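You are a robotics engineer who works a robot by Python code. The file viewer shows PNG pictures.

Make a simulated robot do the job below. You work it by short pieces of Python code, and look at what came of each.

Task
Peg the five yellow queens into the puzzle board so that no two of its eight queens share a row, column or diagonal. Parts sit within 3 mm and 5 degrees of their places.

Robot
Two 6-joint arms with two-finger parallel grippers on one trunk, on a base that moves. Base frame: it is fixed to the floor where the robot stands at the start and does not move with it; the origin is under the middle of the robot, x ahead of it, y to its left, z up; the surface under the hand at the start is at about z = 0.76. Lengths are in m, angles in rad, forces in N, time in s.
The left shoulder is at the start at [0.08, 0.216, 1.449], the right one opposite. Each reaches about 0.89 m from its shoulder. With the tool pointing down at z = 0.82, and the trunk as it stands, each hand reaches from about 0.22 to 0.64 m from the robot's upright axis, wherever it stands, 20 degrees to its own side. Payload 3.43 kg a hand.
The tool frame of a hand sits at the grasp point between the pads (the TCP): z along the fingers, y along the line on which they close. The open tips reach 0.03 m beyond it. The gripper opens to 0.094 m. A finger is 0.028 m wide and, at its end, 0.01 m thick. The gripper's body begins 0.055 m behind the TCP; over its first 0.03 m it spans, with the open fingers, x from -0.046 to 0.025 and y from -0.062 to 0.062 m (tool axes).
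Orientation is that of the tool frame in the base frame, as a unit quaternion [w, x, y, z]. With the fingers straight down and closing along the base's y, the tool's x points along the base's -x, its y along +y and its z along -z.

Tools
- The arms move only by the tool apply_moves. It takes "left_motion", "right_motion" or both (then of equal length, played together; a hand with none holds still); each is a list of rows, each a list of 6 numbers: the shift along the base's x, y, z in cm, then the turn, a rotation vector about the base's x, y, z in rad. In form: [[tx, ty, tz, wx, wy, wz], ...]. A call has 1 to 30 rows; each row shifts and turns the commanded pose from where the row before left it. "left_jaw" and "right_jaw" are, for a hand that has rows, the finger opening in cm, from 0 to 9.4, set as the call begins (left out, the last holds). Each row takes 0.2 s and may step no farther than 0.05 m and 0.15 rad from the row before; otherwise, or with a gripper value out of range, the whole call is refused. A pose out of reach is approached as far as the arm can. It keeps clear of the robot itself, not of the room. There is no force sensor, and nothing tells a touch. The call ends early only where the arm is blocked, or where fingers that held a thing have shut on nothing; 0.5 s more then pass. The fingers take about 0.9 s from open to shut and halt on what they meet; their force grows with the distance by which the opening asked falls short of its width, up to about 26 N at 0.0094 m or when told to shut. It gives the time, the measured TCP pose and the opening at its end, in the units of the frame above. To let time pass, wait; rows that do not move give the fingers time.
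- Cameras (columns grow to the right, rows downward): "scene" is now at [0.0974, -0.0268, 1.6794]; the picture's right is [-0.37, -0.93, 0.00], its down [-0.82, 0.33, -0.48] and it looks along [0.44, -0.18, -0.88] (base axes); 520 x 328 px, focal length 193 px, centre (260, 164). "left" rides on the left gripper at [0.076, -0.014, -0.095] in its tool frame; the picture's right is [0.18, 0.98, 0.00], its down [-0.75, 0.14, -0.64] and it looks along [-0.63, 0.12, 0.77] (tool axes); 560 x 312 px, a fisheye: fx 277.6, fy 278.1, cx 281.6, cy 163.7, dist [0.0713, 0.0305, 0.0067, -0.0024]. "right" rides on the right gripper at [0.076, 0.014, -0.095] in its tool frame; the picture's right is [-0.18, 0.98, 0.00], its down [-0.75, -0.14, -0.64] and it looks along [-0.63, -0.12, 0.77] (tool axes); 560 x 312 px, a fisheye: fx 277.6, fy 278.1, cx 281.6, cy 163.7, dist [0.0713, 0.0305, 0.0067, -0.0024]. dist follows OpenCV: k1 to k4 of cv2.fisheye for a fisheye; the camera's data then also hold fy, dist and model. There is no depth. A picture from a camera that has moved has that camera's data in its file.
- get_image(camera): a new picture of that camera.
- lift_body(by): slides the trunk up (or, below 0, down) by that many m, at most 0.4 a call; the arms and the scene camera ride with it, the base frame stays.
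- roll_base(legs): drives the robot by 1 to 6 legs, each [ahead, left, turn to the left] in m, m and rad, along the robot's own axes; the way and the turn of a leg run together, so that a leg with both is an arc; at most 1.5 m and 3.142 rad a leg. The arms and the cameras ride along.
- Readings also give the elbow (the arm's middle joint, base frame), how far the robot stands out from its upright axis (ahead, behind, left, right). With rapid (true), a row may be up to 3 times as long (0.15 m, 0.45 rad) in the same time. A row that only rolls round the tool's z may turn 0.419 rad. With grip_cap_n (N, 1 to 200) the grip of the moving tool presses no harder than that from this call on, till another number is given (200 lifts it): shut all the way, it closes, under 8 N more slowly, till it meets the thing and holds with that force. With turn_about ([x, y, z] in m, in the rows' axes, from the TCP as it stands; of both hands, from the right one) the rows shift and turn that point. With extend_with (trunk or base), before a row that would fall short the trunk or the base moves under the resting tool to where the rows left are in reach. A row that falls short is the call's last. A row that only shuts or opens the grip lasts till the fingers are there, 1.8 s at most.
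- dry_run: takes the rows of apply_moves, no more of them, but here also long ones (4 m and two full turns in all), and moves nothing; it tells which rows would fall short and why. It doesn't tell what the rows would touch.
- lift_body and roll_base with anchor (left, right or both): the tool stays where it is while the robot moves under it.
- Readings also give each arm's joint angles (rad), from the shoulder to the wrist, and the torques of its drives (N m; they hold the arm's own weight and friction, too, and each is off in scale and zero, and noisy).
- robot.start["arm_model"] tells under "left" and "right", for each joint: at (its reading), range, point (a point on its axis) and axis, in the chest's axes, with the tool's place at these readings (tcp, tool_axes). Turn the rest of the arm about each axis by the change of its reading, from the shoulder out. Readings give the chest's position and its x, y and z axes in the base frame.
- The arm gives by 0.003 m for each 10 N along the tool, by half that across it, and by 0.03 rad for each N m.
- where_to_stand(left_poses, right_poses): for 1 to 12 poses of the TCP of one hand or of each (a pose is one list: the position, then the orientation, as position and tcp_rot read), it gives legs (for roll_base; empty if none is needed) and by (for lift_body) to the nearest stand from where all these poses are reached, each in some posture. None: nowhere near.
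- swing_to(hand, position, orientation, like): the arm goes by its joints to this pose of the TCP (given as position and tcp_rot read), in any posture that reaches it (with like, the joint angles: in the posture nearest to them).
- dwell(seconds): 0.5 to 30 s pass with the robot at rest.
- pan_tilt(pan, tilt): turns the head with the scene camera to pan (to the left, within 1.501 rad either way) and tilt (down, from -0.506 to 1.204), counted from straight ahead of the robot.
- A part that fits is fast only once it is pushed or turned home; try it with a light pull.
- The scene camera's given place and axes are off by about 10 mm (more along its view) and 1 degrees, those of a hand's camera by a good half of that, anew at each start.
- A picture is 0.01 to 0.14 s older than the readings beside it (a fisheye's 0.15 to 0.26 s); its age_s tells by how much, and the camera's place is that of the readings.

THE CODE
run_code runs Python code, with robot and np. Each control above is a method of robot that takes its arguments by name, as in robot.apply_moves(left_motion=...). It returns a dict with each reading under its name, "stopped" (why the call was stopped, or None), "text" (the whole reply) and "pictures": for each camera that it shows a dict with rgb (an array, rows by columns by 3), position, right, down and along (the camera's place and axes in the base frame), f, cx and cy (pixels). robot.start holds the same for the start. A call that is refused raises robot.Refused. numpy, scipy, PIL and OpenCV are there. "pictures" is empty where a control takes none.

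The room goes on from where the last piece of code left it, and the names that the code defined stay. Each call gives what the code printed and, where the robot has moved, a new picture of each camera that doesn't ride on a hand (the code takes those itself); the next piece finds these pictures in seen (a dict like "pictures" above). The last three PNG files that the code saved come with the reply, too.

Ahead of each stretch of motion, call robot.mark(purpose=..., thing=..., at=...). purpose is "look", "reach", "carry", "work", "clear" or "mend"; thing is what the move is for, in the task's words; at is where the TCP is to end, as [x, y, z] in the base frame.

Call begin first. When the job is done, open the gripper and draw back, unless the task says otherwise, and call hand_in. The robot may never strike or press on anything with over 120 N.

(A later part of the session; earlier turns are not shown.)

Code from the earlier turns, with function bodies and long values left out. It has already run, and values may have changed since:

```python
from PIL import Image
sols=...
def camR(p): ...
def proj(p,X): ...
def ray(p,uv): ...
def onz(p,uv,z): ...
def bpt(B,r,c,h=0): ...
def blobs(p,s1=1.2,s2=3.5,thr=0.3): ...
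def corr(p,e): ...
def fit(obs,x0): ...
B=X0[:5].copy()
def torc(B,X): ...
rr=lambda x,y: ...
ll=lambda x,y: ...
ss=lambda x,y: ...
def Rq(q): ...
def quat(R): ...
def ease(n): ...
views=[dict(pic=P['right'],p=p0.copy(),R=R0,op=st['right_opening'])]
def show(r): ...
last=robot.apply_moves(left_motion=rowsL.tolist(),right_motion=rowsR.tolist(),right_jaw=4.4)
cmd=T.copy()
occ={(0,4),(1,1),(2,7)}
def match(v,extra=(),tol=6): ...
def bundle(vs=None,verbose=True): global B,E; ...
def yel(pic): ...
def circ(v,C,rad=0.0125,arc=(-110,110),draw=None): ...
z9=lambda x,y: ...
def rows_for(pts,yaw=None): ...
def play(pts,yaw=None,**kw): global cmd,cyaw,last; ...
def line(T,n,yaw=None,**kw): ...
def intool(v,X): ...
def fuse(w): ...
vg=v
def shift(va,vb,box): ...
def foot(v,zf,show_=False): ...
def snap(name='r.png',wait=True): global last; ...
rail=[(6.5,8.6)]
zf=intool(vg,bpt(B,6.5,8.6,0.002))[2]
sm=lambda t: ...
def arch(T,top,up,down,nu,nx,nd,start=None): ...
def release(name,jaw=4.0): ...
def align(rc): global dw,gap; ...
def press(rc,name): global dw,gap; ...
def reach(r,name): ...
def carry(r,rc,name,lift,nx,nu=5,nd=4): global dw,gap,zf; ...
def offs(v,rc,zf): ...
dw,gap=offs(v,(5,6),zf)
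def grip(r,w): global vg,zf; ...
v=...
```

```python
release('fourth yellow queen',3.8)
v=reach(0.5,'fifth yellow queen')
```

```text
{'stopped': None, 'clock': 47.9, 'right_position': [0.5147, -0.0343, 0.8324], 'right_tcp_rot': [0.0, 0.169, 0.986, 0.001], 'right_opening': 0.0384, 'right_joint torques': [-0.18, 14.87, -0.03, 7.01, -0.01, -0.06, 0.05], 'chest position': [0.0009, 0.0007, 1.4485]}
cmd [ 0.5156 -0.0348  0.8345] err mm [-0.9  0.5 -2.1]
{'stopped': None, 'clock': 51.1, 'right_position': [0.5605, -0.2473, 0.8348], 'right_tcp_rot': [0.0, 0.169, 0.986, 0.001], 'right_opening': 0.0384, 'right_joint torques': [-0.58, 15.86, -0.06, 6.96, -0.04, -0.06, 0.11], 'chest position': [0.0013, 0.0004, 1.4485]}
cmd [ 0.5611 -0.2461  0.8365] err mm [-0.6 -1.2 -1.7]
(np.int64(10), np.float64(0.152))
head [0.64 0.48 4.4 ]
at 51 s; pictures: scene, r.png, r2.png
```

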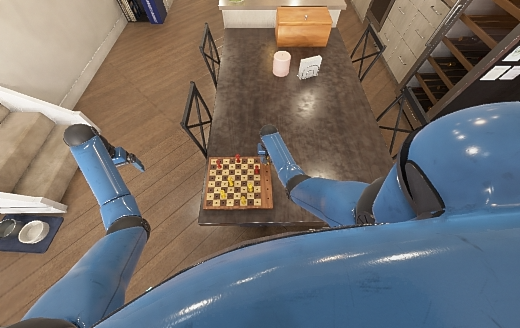

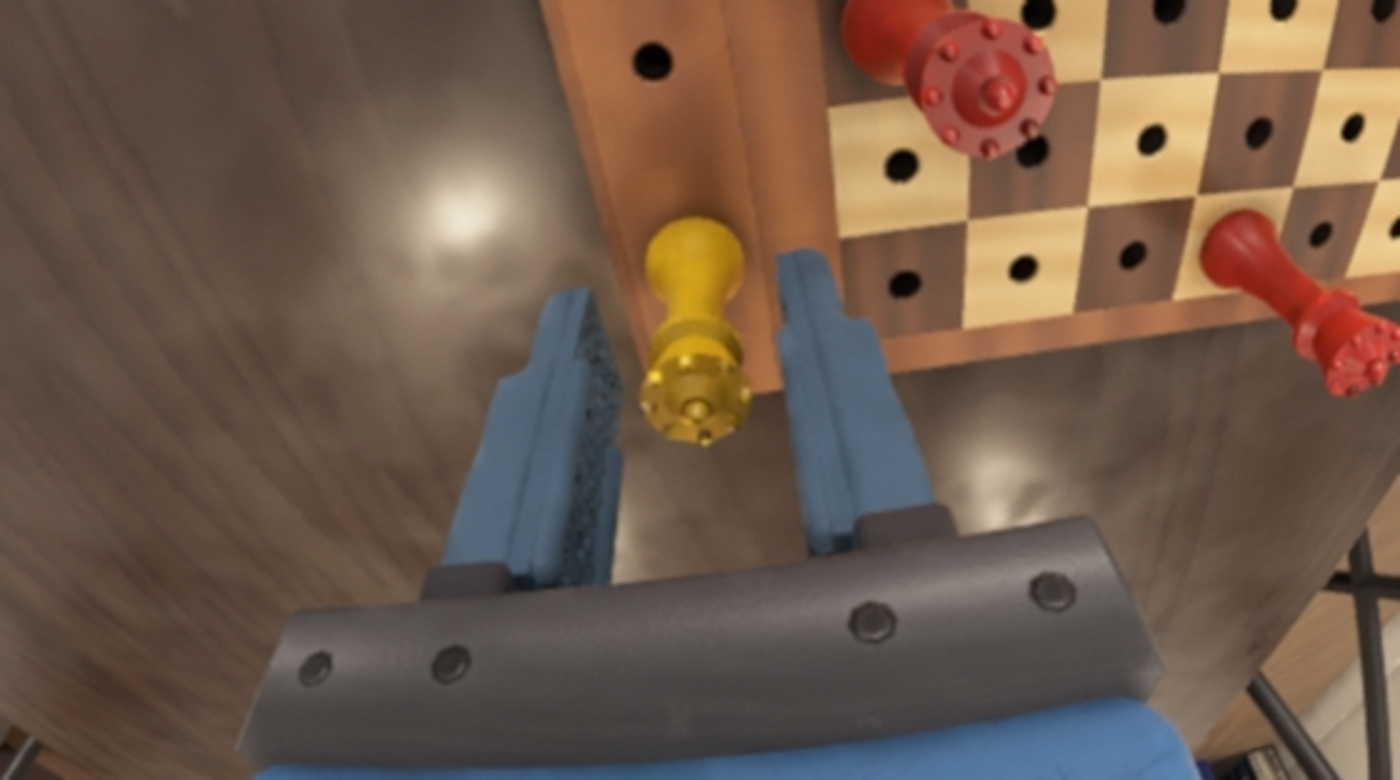

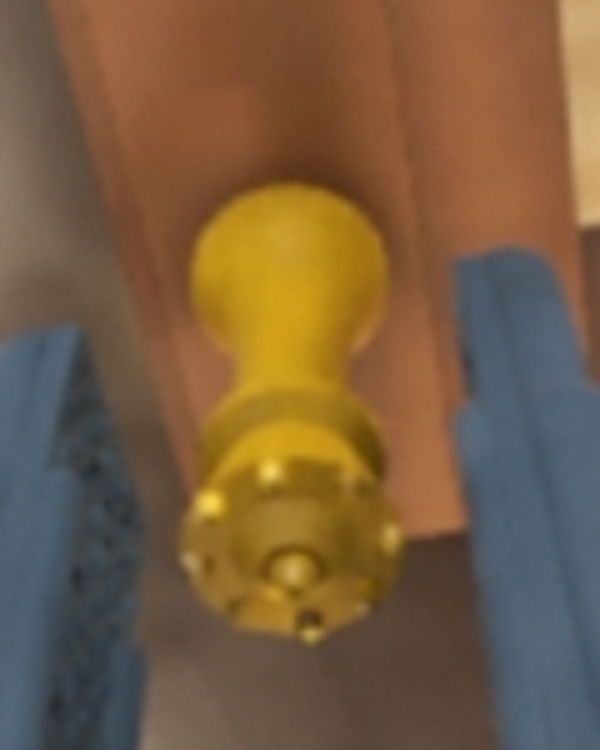

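```python
occ.add((1,6)); grip(0.5,v); occ.discard((1,6))
hg=zf+0.002; f=intool(vg,bpt(B,0.5,8.6,0.002))
robot.mark(purpose='carry',thing='fifth yellow queen',at=bpt(B,3,0,hg).tolist())
T=bpt(B,3,0,hg+0.094)-vg['R'].apply([f[0],0,0])
n=16; t=np.arange(n+1.)
pts=cmd+np.outer(sm((t-4)/12),T-cmd); pts[:,2]=cmd[2]+(T[2]-cmd[2])*sm(t/7)
d=robot.dry_run(right_motion=rows_for(pts).tolist())['text']; assert 'every row' in d,d
play(pts); rail.append((0.5,8.6))
assert last['stopped'] is None and np.linalg.norm(np.array(last['right_position'])-cmd)<0.004
last=robot.lift_body(by=-0.07); cmd=cmd+[0,0,-0.07]; show(last); print(cmd)
v=snap(); print(match(v,extra=rail)); bundle(); zf=intool(vg,bpt(B,0.5,8.6,0.002))[2]
dw,gap=offs(v,(3,0),zf)
print(robot.dry_run(right_motion=[[0,0,-3,0,0,0]])['text'])
```

```text
{'stopped': None, 'clock': 51.8, 'right_position': [0.5601, -0.2465, 0.8364], 'right_tcp_rot': [0.0, 0.169, 0.986, 0.001], 'right_opening': 0.0192, 'right_joint torques': [-0.14, 15.94, -0.15, 6.68, -0.04, -0.08, 0.06], 'chest position': [0.0013, 0.0005, 1.4485]}
cmd [ 0.5611 -0.2461  0.8365] err mm [-1.  -0.4 -0.1]
(np.int64(9), np.float64(0.055))
rail axis [ 0.26  0.37 52.8 ]
 foot mm [ 0.42  0.29 52.8 ] rad 11.85 n 47 sd 0.15
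{'stopped': None, 'clock': 55.6, 'right_position': [0.5784, 0.0508, 0.9299], 'right_tcp_rot': [0.0, 0.169, 0.986, 0.001], 'right_opening': 0.0193, 'right_joint torques': [-0.25, 20.52, -0.09, 6.87, 0.03, 0.02, 0.05], 'chest position': [0.0013, 0.0005, 1.4485]}
cmd [0.5791 0.0487 0.9294] err mm [-0.7  2.1  0.5]
{'stopped': None, 'clock': 57.0, 'right_position': [0.5775, 0.05, 0.8605], 'right_tcp_rot': [-0.001, 0.169, 0.986, 0.001], 'right_opening': 0.0193, 'right_joint torques': [-0.23, 20.36, -0.08, 6.76, -0.01, 0.02, 0.06], 'chest position': [0.0, -0.001, 1.3788]}
[0.57912368 0.04874376 0.85936473]
(np.int64(25), np.float64(0.136))
B [ 0.52449 -0.0544   0.78051 -0.34483  0.033  ] sd [0.00044 0.00032 0.00114 0.00091 0.00003]
E [ 0.0003 -0.0026 -0.0044 -0.0026  0.0117  0.0063] sd [0.0002 0.0007 0.001  0.0006 0.0008 0.0009] [0.0133 0.03  ] cost 198.5 991
[[-0.59  0.38 -0.2   1.48  0.77 -0.35]
 [ 0.02  0.09 -0.17  0.94  0.47 -0.31]
 [ 0.35  0.33  0.59 -1.85  0.23 -0.52]
 [-0.05  0.18 -1.08  1.42  0.98  0.9 ]]
 foot mm [ 0.69  0.23 52.82] rad 11.75 n 46 sd 0.22
 hole-tip (tool mm) [-3.4 -1.9  0. ] gap mm 25.84
every row is in reach
at 57 s; pictures: scene, g.png, r.png, r2.png
```

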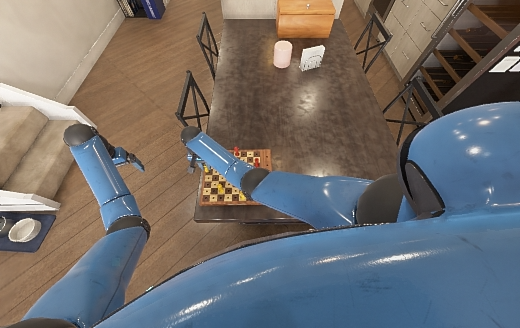

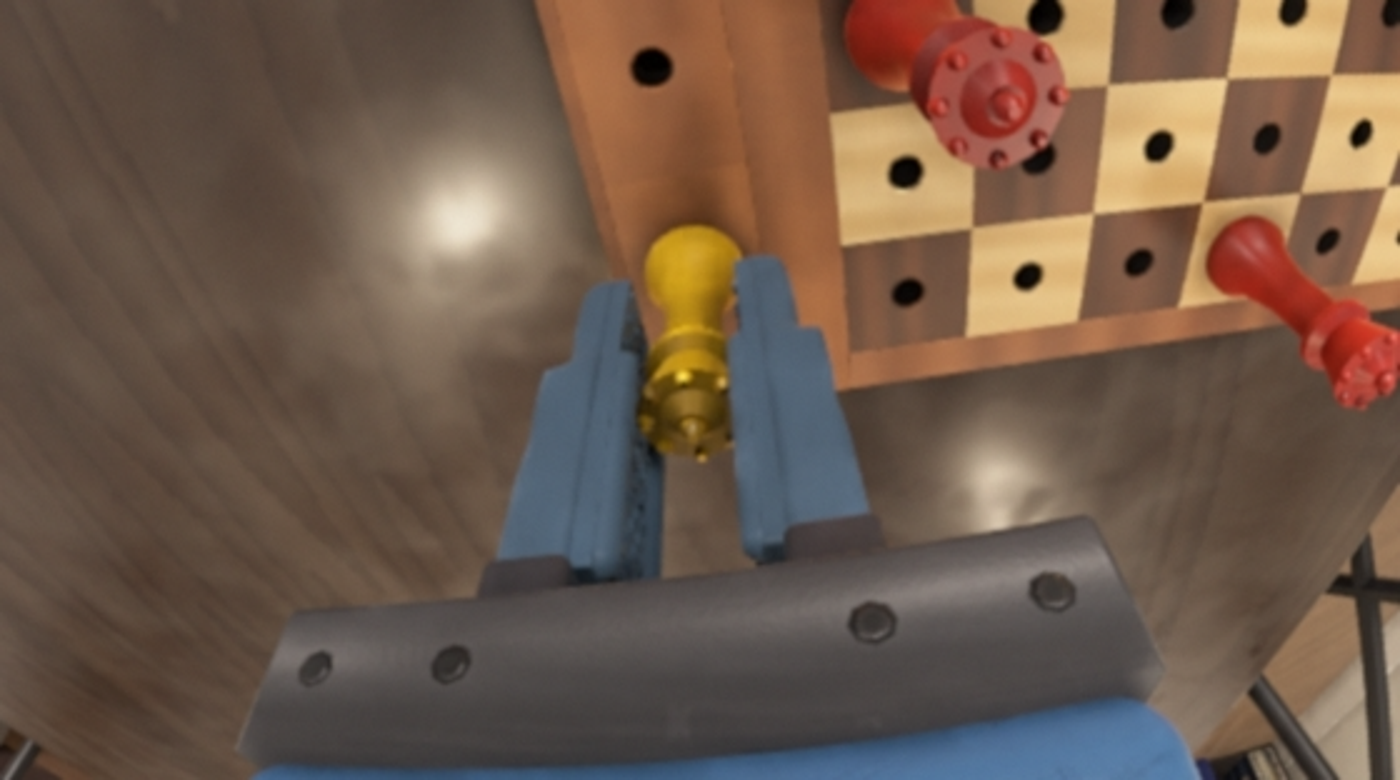

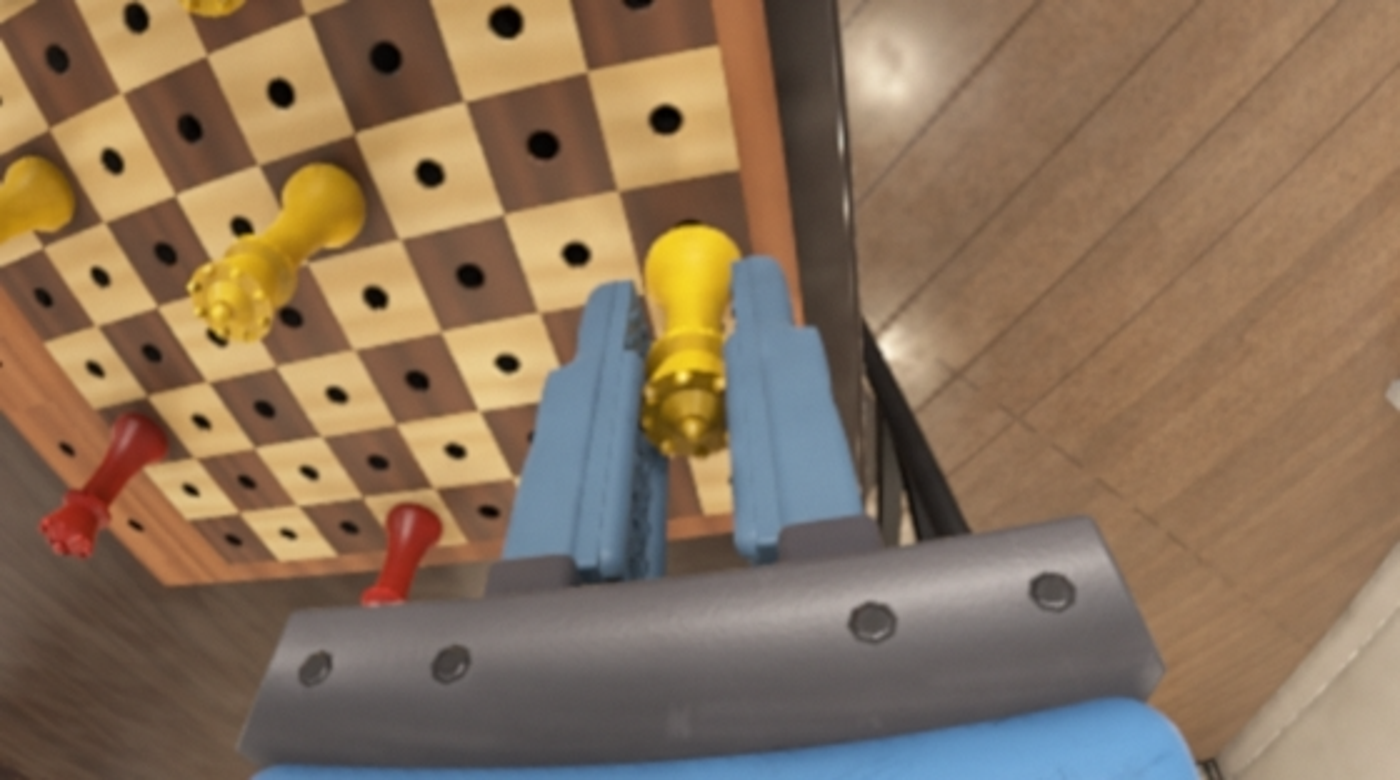

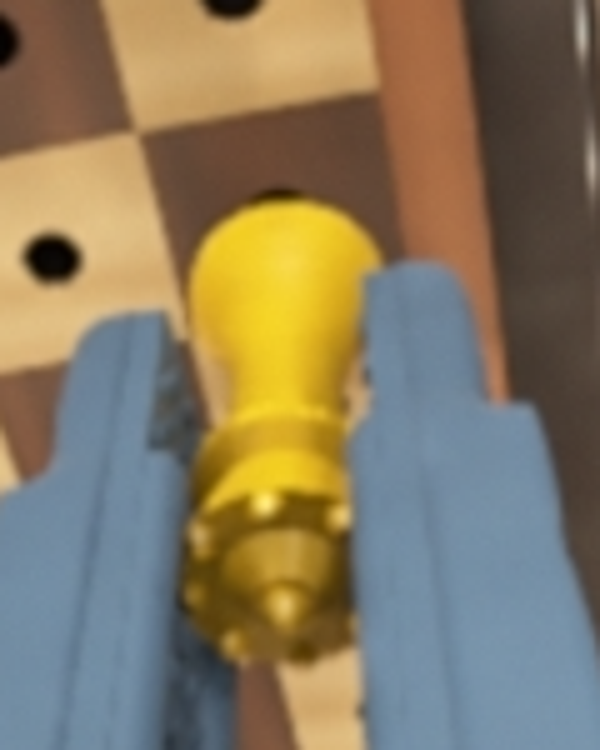

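```python
v=align((3,0))
if np.linalg.norm(dw)<0.0007: v=press((3,0),'fifth yellow queen')
```

```text
{'stopped': None, 'clock': 58.5, 'right_position': [0.5802, 0.0479, 0.8506], 'right_tcp_rot': [0.0, 0.169, 0.986, 0.001], 'right_opening': 0.0193, 'right_joint torques': [-0.03, 19.54, -0.14, 7.2, 0.01, -0.06, 0.06], 'chest position': [0.0, -0.0008, 1.3788]}
cmd [0.5817 0.0458 0.848 ] err mm [-1.5  2.1  2.6]
(np.int64(26), np.float64(0.155))
 foot mm [ 0.54  0.28 52.82] rad 11.84 n 45 sd 0.2
 hole-tip (tool mm) [-0.91 -0.03  0.  ] gap mm 14.82
at 59 s; pictures: scene, r.png, r2.png
```

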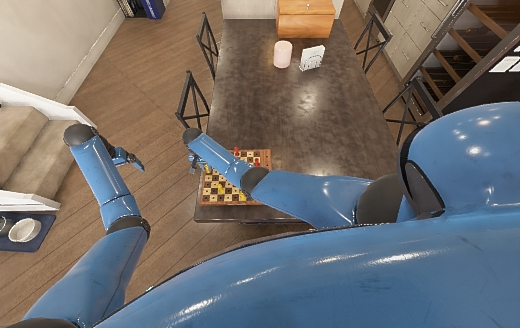

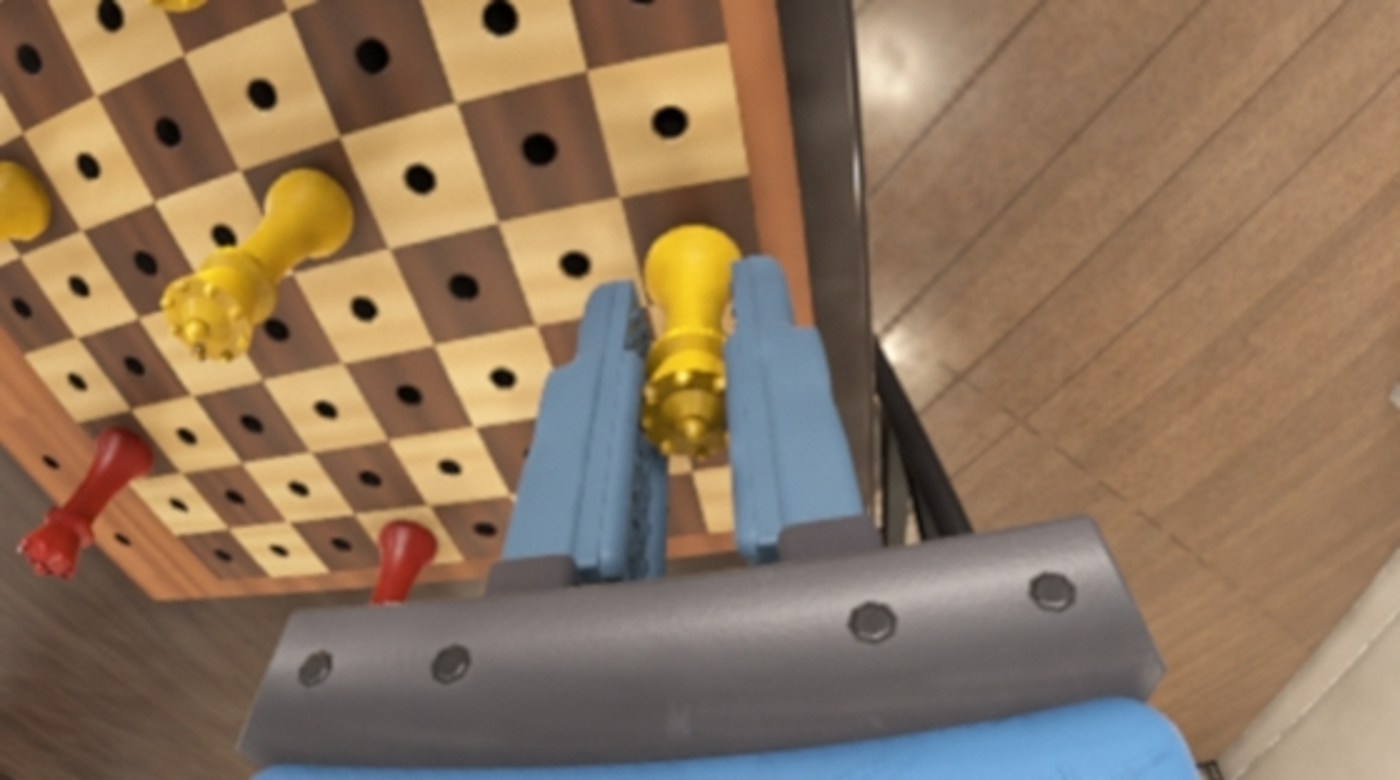

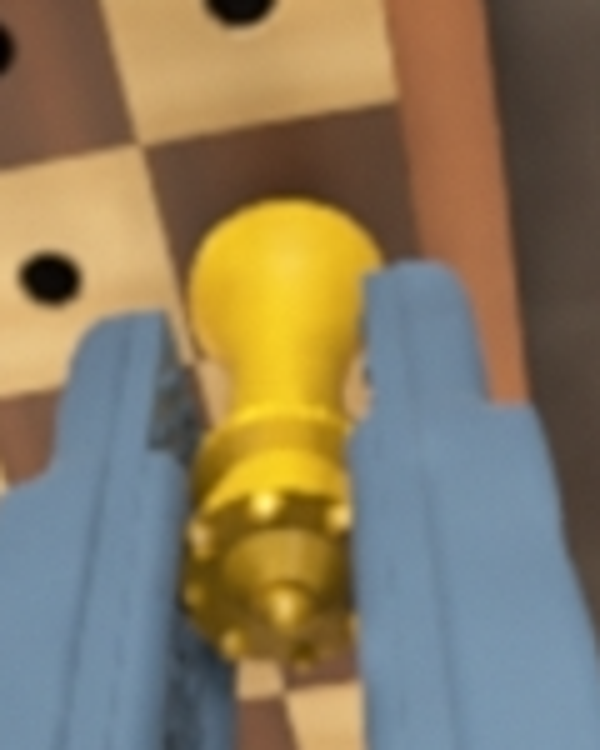

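```python
dw=dw*1.3
v=press((3,0),'fifth yellow queen')
```

```text
{'stopped': None, 'clock': 60.5, 'right_position': [0.5809, 0.0478, 0.8359], 'right_tcp_rot': [0.002, 0.168, 0.986, 0.001], 'right_opening': 0.0193, 'right_joint torques': [-0.39, 15.81, -0.01, 4.25, -0.09, 0.37, 0.09], 'chest position': [-0.0006, -0.0008, 1.3792]}
cmd [0.5825 0.0455 0.8304] err mm [-1.6  2.3  5.5]
(np.int64(25), np.float64(0.11))
 foot mm [ 2.38  0.16 52.82] rad 11.84 n 45 sd 0.09
 hole-tip (tool mm) [-0.24 -0.31  0.  ] gap mm 0.31
at 61 s; pictures: scene, r.png, r2.png
```

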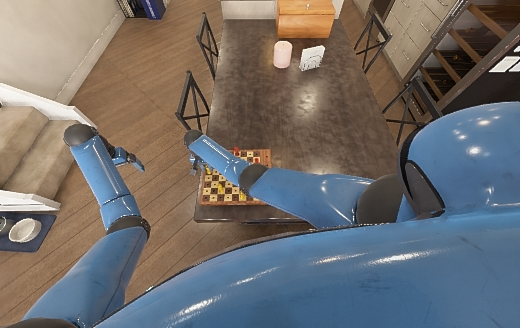

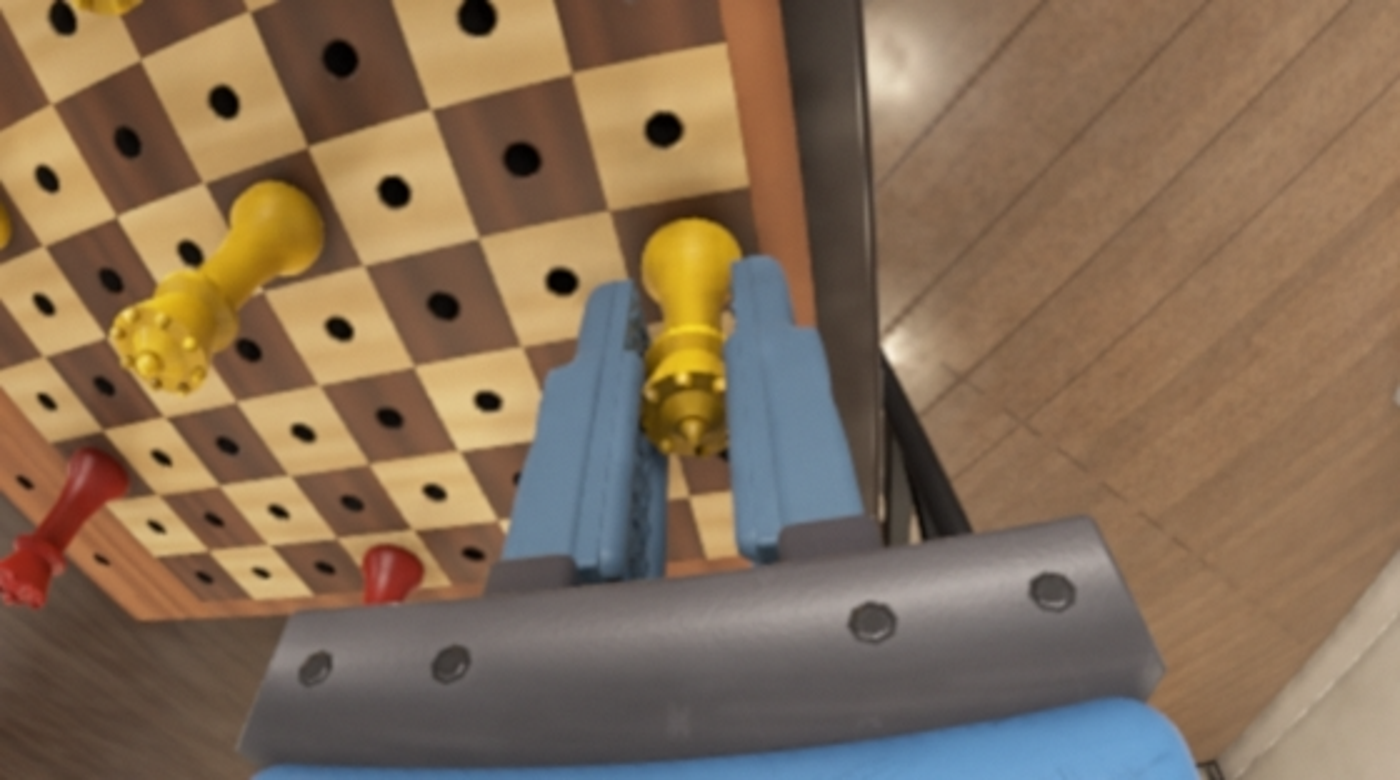

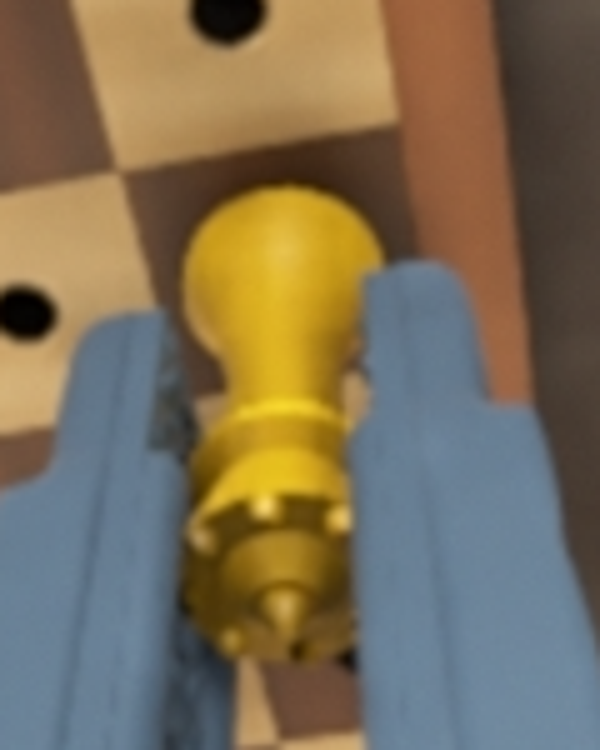

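```python
release('fifth yellow queen',4.4)
v=snap(wait=False); print(match(v,extra=rail))
C,rad,sd=circ(v,bpt(B,3,0,0.002),0.012); print('foot off mm',((C-bpt(B,3,0,0.002))*1000).round(2),rad,sd)
C,rad,sd=circ(v,bpt(B,3,0,0.054),0.0105,(80,280)); print('crown off mm',((C-bpt(B,3,0,0.054))*1000).round(2),rad,sd)
```

```text
{'stopped': None, 'clock': 62.1, 'right_position': [0.5806, 0.0469, 0.8316], 'right_tcp_rot': [0.002, 0.168, 0.986, 0.001], 'right_opening': 0.0441, 'right_joint torques': [0.12, 20.35, -0.09, 6.49, 0.01, 0.01, 0.03], 'chest position': [-0.0004, -0.0002, 1.3788]}
cmd [0.5825 0.0455 0.8304] err mm [-1.9  1.4  1.2]
(np.int64(23), np.float64(0.136))
foot off mm [0.09 0.19 0.  ] 0.011963599725533737 0.13051531098147934
crown off mm [ 1.79 -0.89  0.  ] 0.010635779842586086 0.30318528563708674
at 62 s; pictures: scene, r.png, r2.png
```

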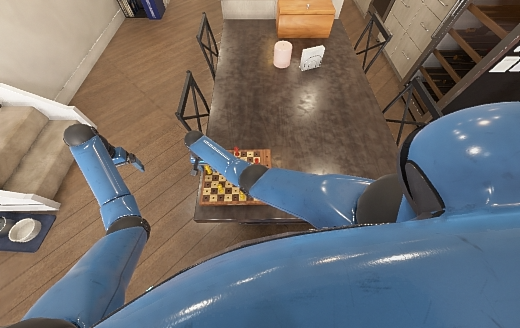

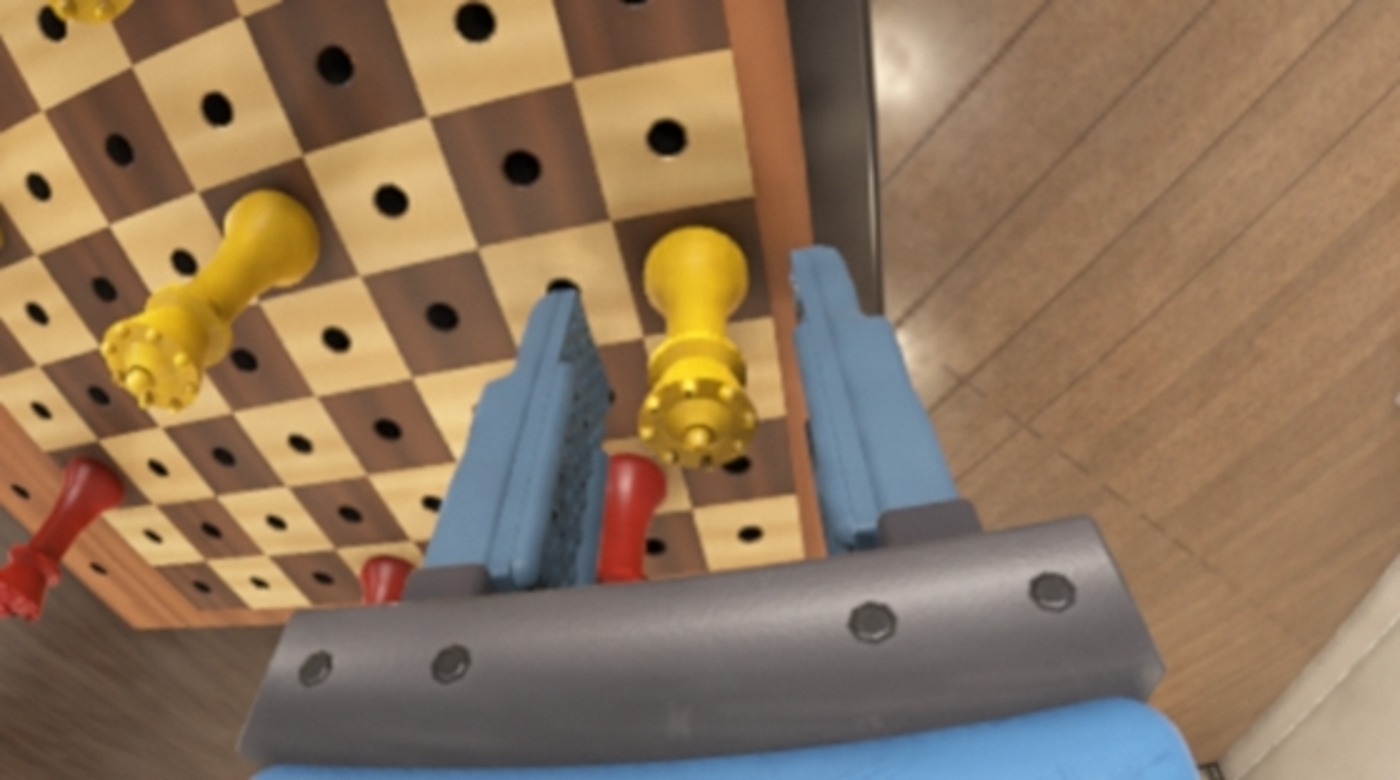

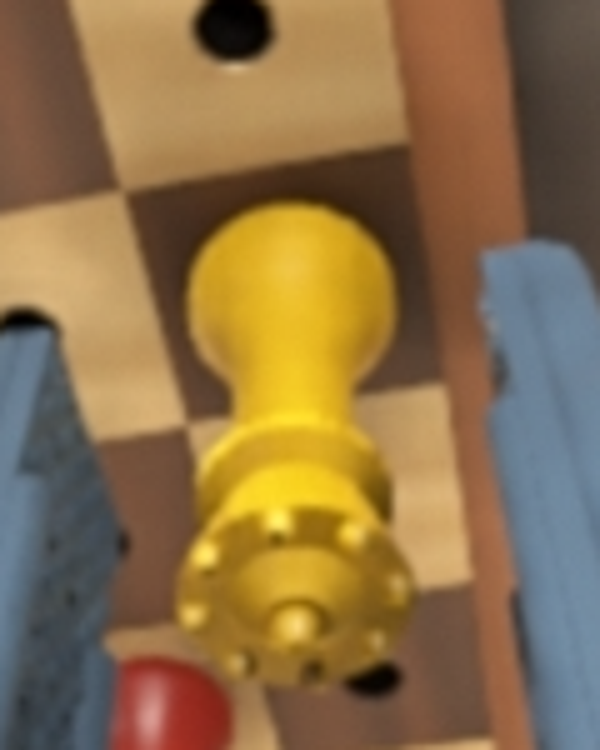

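```python
i=[k for k,w in enumerate(views) if w is vg][0]; w=views[i-1]
C,rad,sd=circ(w,bpt(B,0.5,8.6,0.054),0.0105,(80,280)); print('rail crown off mm',((C-bpt(B,0.5,8.6,0.054))*1000).round(2),rad,sd)
C,rad,sd=circ(w,bpt(B,0.5,8.6,0.002),0.012); print('rail foot off mm',((C-bpt(B,0.5,8.6,0.002))*1000).round(2),rad,sd)
z5=lambda x,y:(220+x/5-.5,50+y/5-.5)
print('ball rail',((onz(corr(w['pic'],w['e']),z5(294,570),B[2]+0.059)-bpt(B,0.5,8.6,0.059))*1000).round(2))
print('ball now',((onz(corr(v['pic'],v['e']),z5(295,622),B[2]+0.059)-bpt(B,3,0,0.059))*1000).round(2))
T=np.array([0.47,-0.33,0.912]); n=20; t=np.arange(n+1.)
pts=cmd+np.outer(sm((t-3.5)/16.5),T-cmd); pts[:,2]=cmd[2]+(0.92-cmd[2])*sm(t/5)
print(np.abs(np.diff(pts,axis=0)).max(),robot.dry_run(right_motion=rows_for(pts).tolist())['text'])
```

```text
rail crown off mm [ 1.76 -0.55  0.  ] 0.010323288042885546 0.39020512151623454
rail foot off mm [0.27 0.18 0.  ] 0.011944984832206938 0.13085188329348965
ball rail [[0.01 0.49 0.  ]]
ball now [[-0.04  0.13  0.  ]]
0.03406475666050744 every row is in reach
at 62 s; pictures: scene
```

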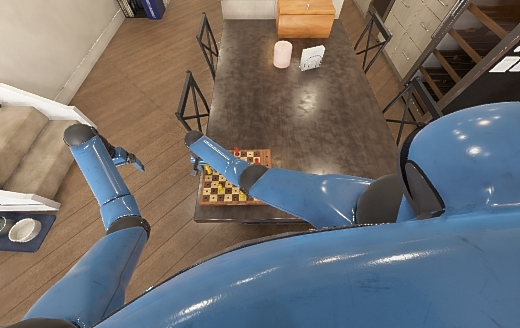

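```python
T=np.array([0.37,-0.30,0.906]); n=18; t=np.arange(n+1.)
pts=cmd+np.outer(sm((t-3.5)/14.5),T-cmd); pts[:,2]=cmd[2]+(0.925-cmd[2])*sm(t/5)-(0.925-T[2])*sm((t-7)/7)
d=robot.dry_run(right_motion=rows_for(pts).tolist())['text']; assert 'every row' in d,d
robot.mark(purpose='clear',thing='puzzle board',at=T.tolist())
play(pts)
v=snap(wait=False); print(match(v,extra=rail))
from PIL import ImageDraw
im=Image.open('r.png').convert('RGB'); D=ImageDraw.Draw(im); q=corr(v['pic'],v['e'])
for r,c in enumerate(sols[0]):
    a,b=(proj(q,[bpt(B,r,c,0.002),bpt(B,r,c,0.059)])+.5)*2.5
    for p in (a,b): D.ellipse([p[0]-2,p[1]-2,p[0]+2,p[1]+2],fill=(0,0,255))
im.crop((780,0,1400,560)).resize((1240,1120),Image.BICUBIC).save('r2.png')
sc=robot.get_image(camera='scene')['pictures']['scene']
Image.fromarray(sc['rgb']).crop((185,132,295,222)).resize((1100,900),Image.BICUBIC).save('s.png')
```

```text
{'stopped': None, 'clock': 66.0, 'right_position': [0.3686, -0.2985, 0.9077], 'right_tcp_rot': [0.002, 0.168, 0.986, 0.001], 'right_opening': 0.0441, 'right_joint torques': [-0.72, 6.55, -0.01, 6.54, -0.11, -0.02, 0.12], 'chest position': [-0.0001, -0.0003, 1.3788]}
cmd [ 0.37  -0.3    0.906] err mm [-1.4  1.5  1.7]
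(np.int64(25), np.float64(0.101))
at 66 s; pictures: scene, r.png, r2.png, s.png
```

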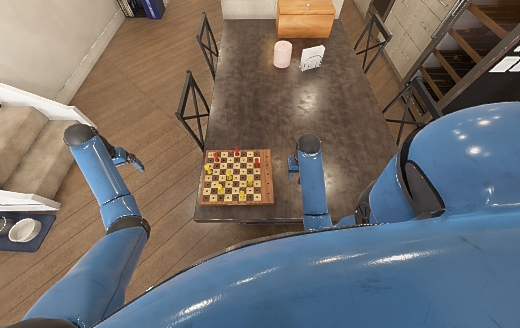

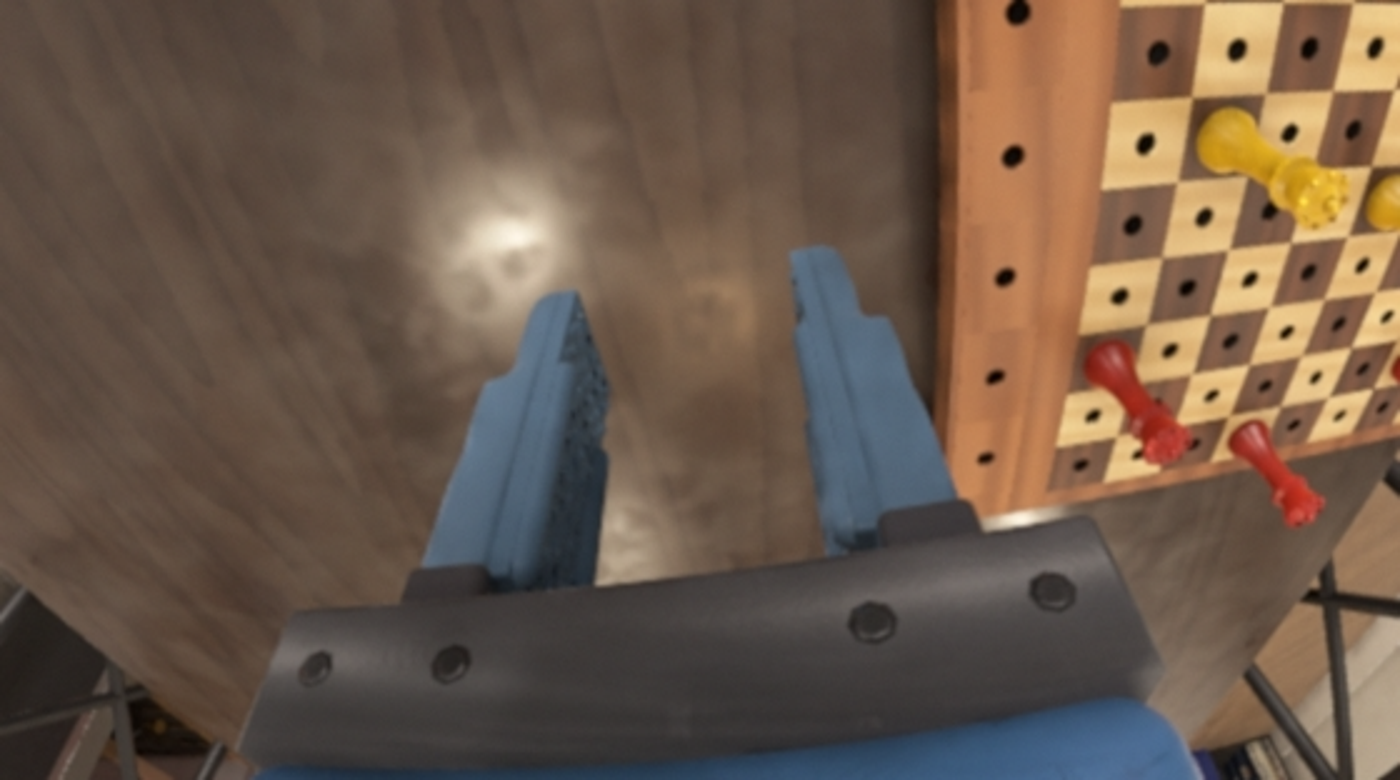

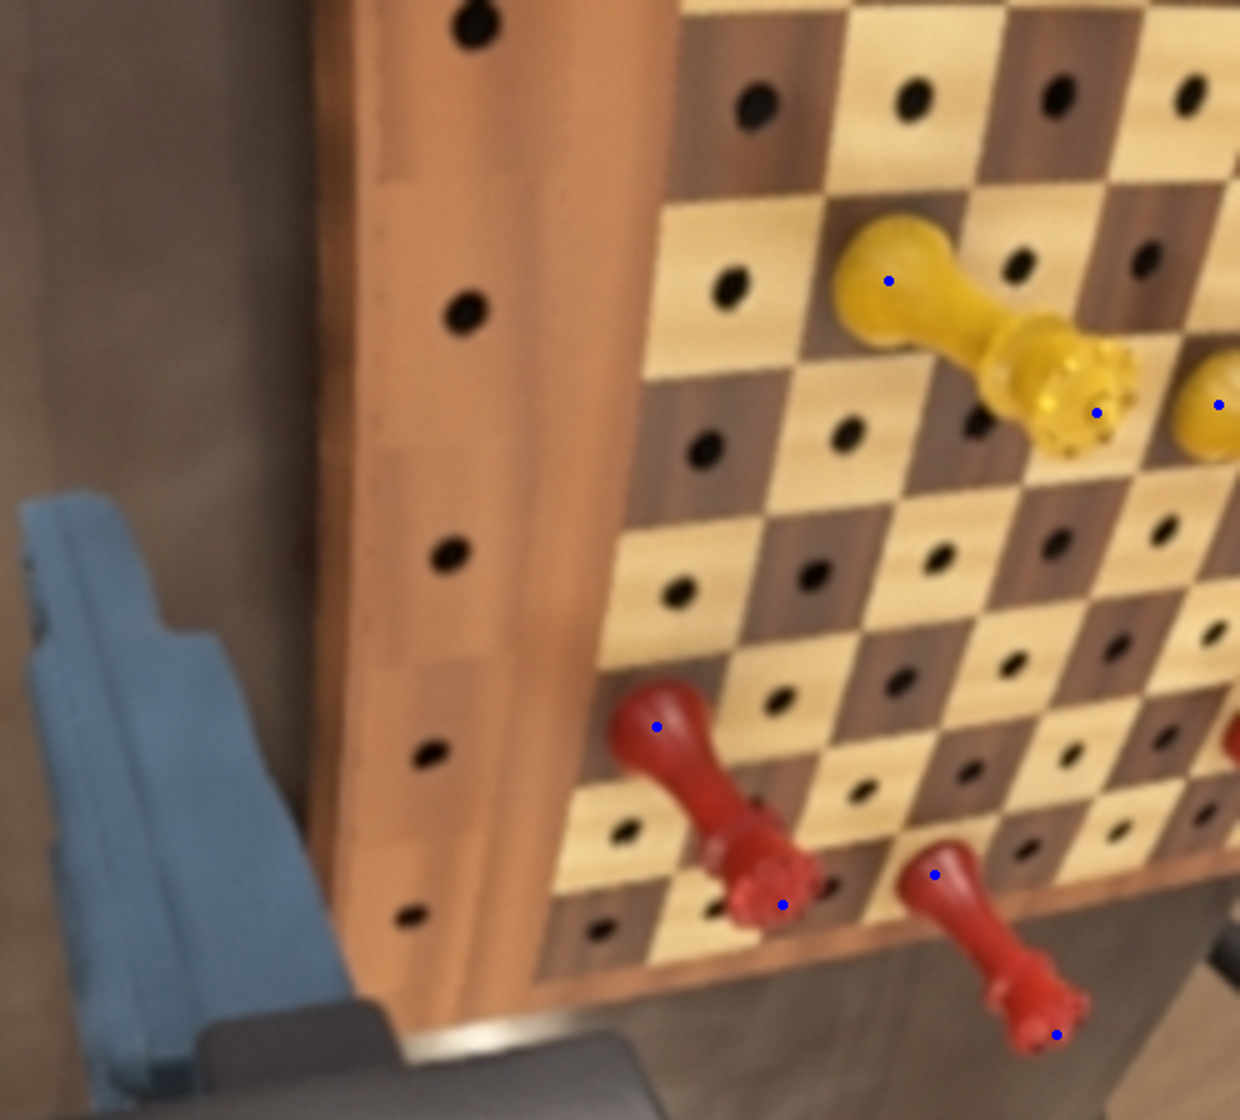

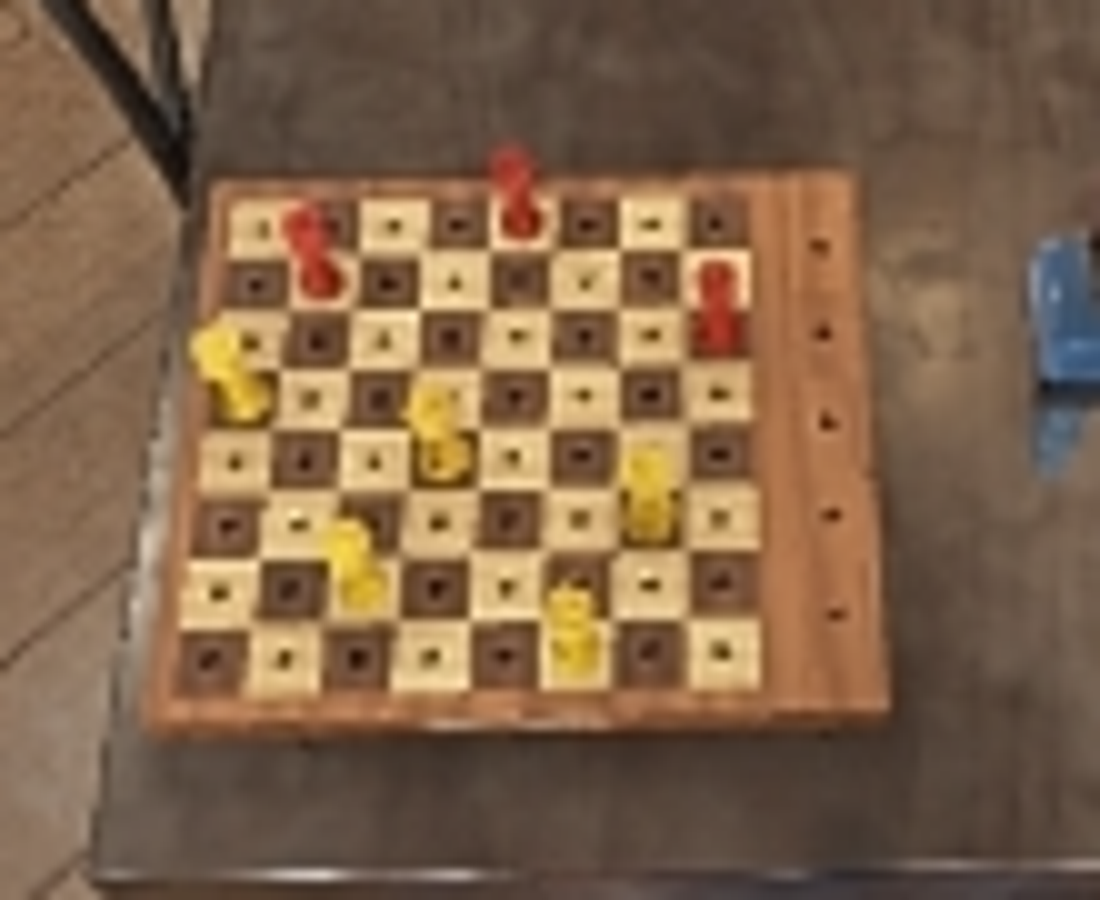

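Request:
hand_in()

```text
Handed in.
```

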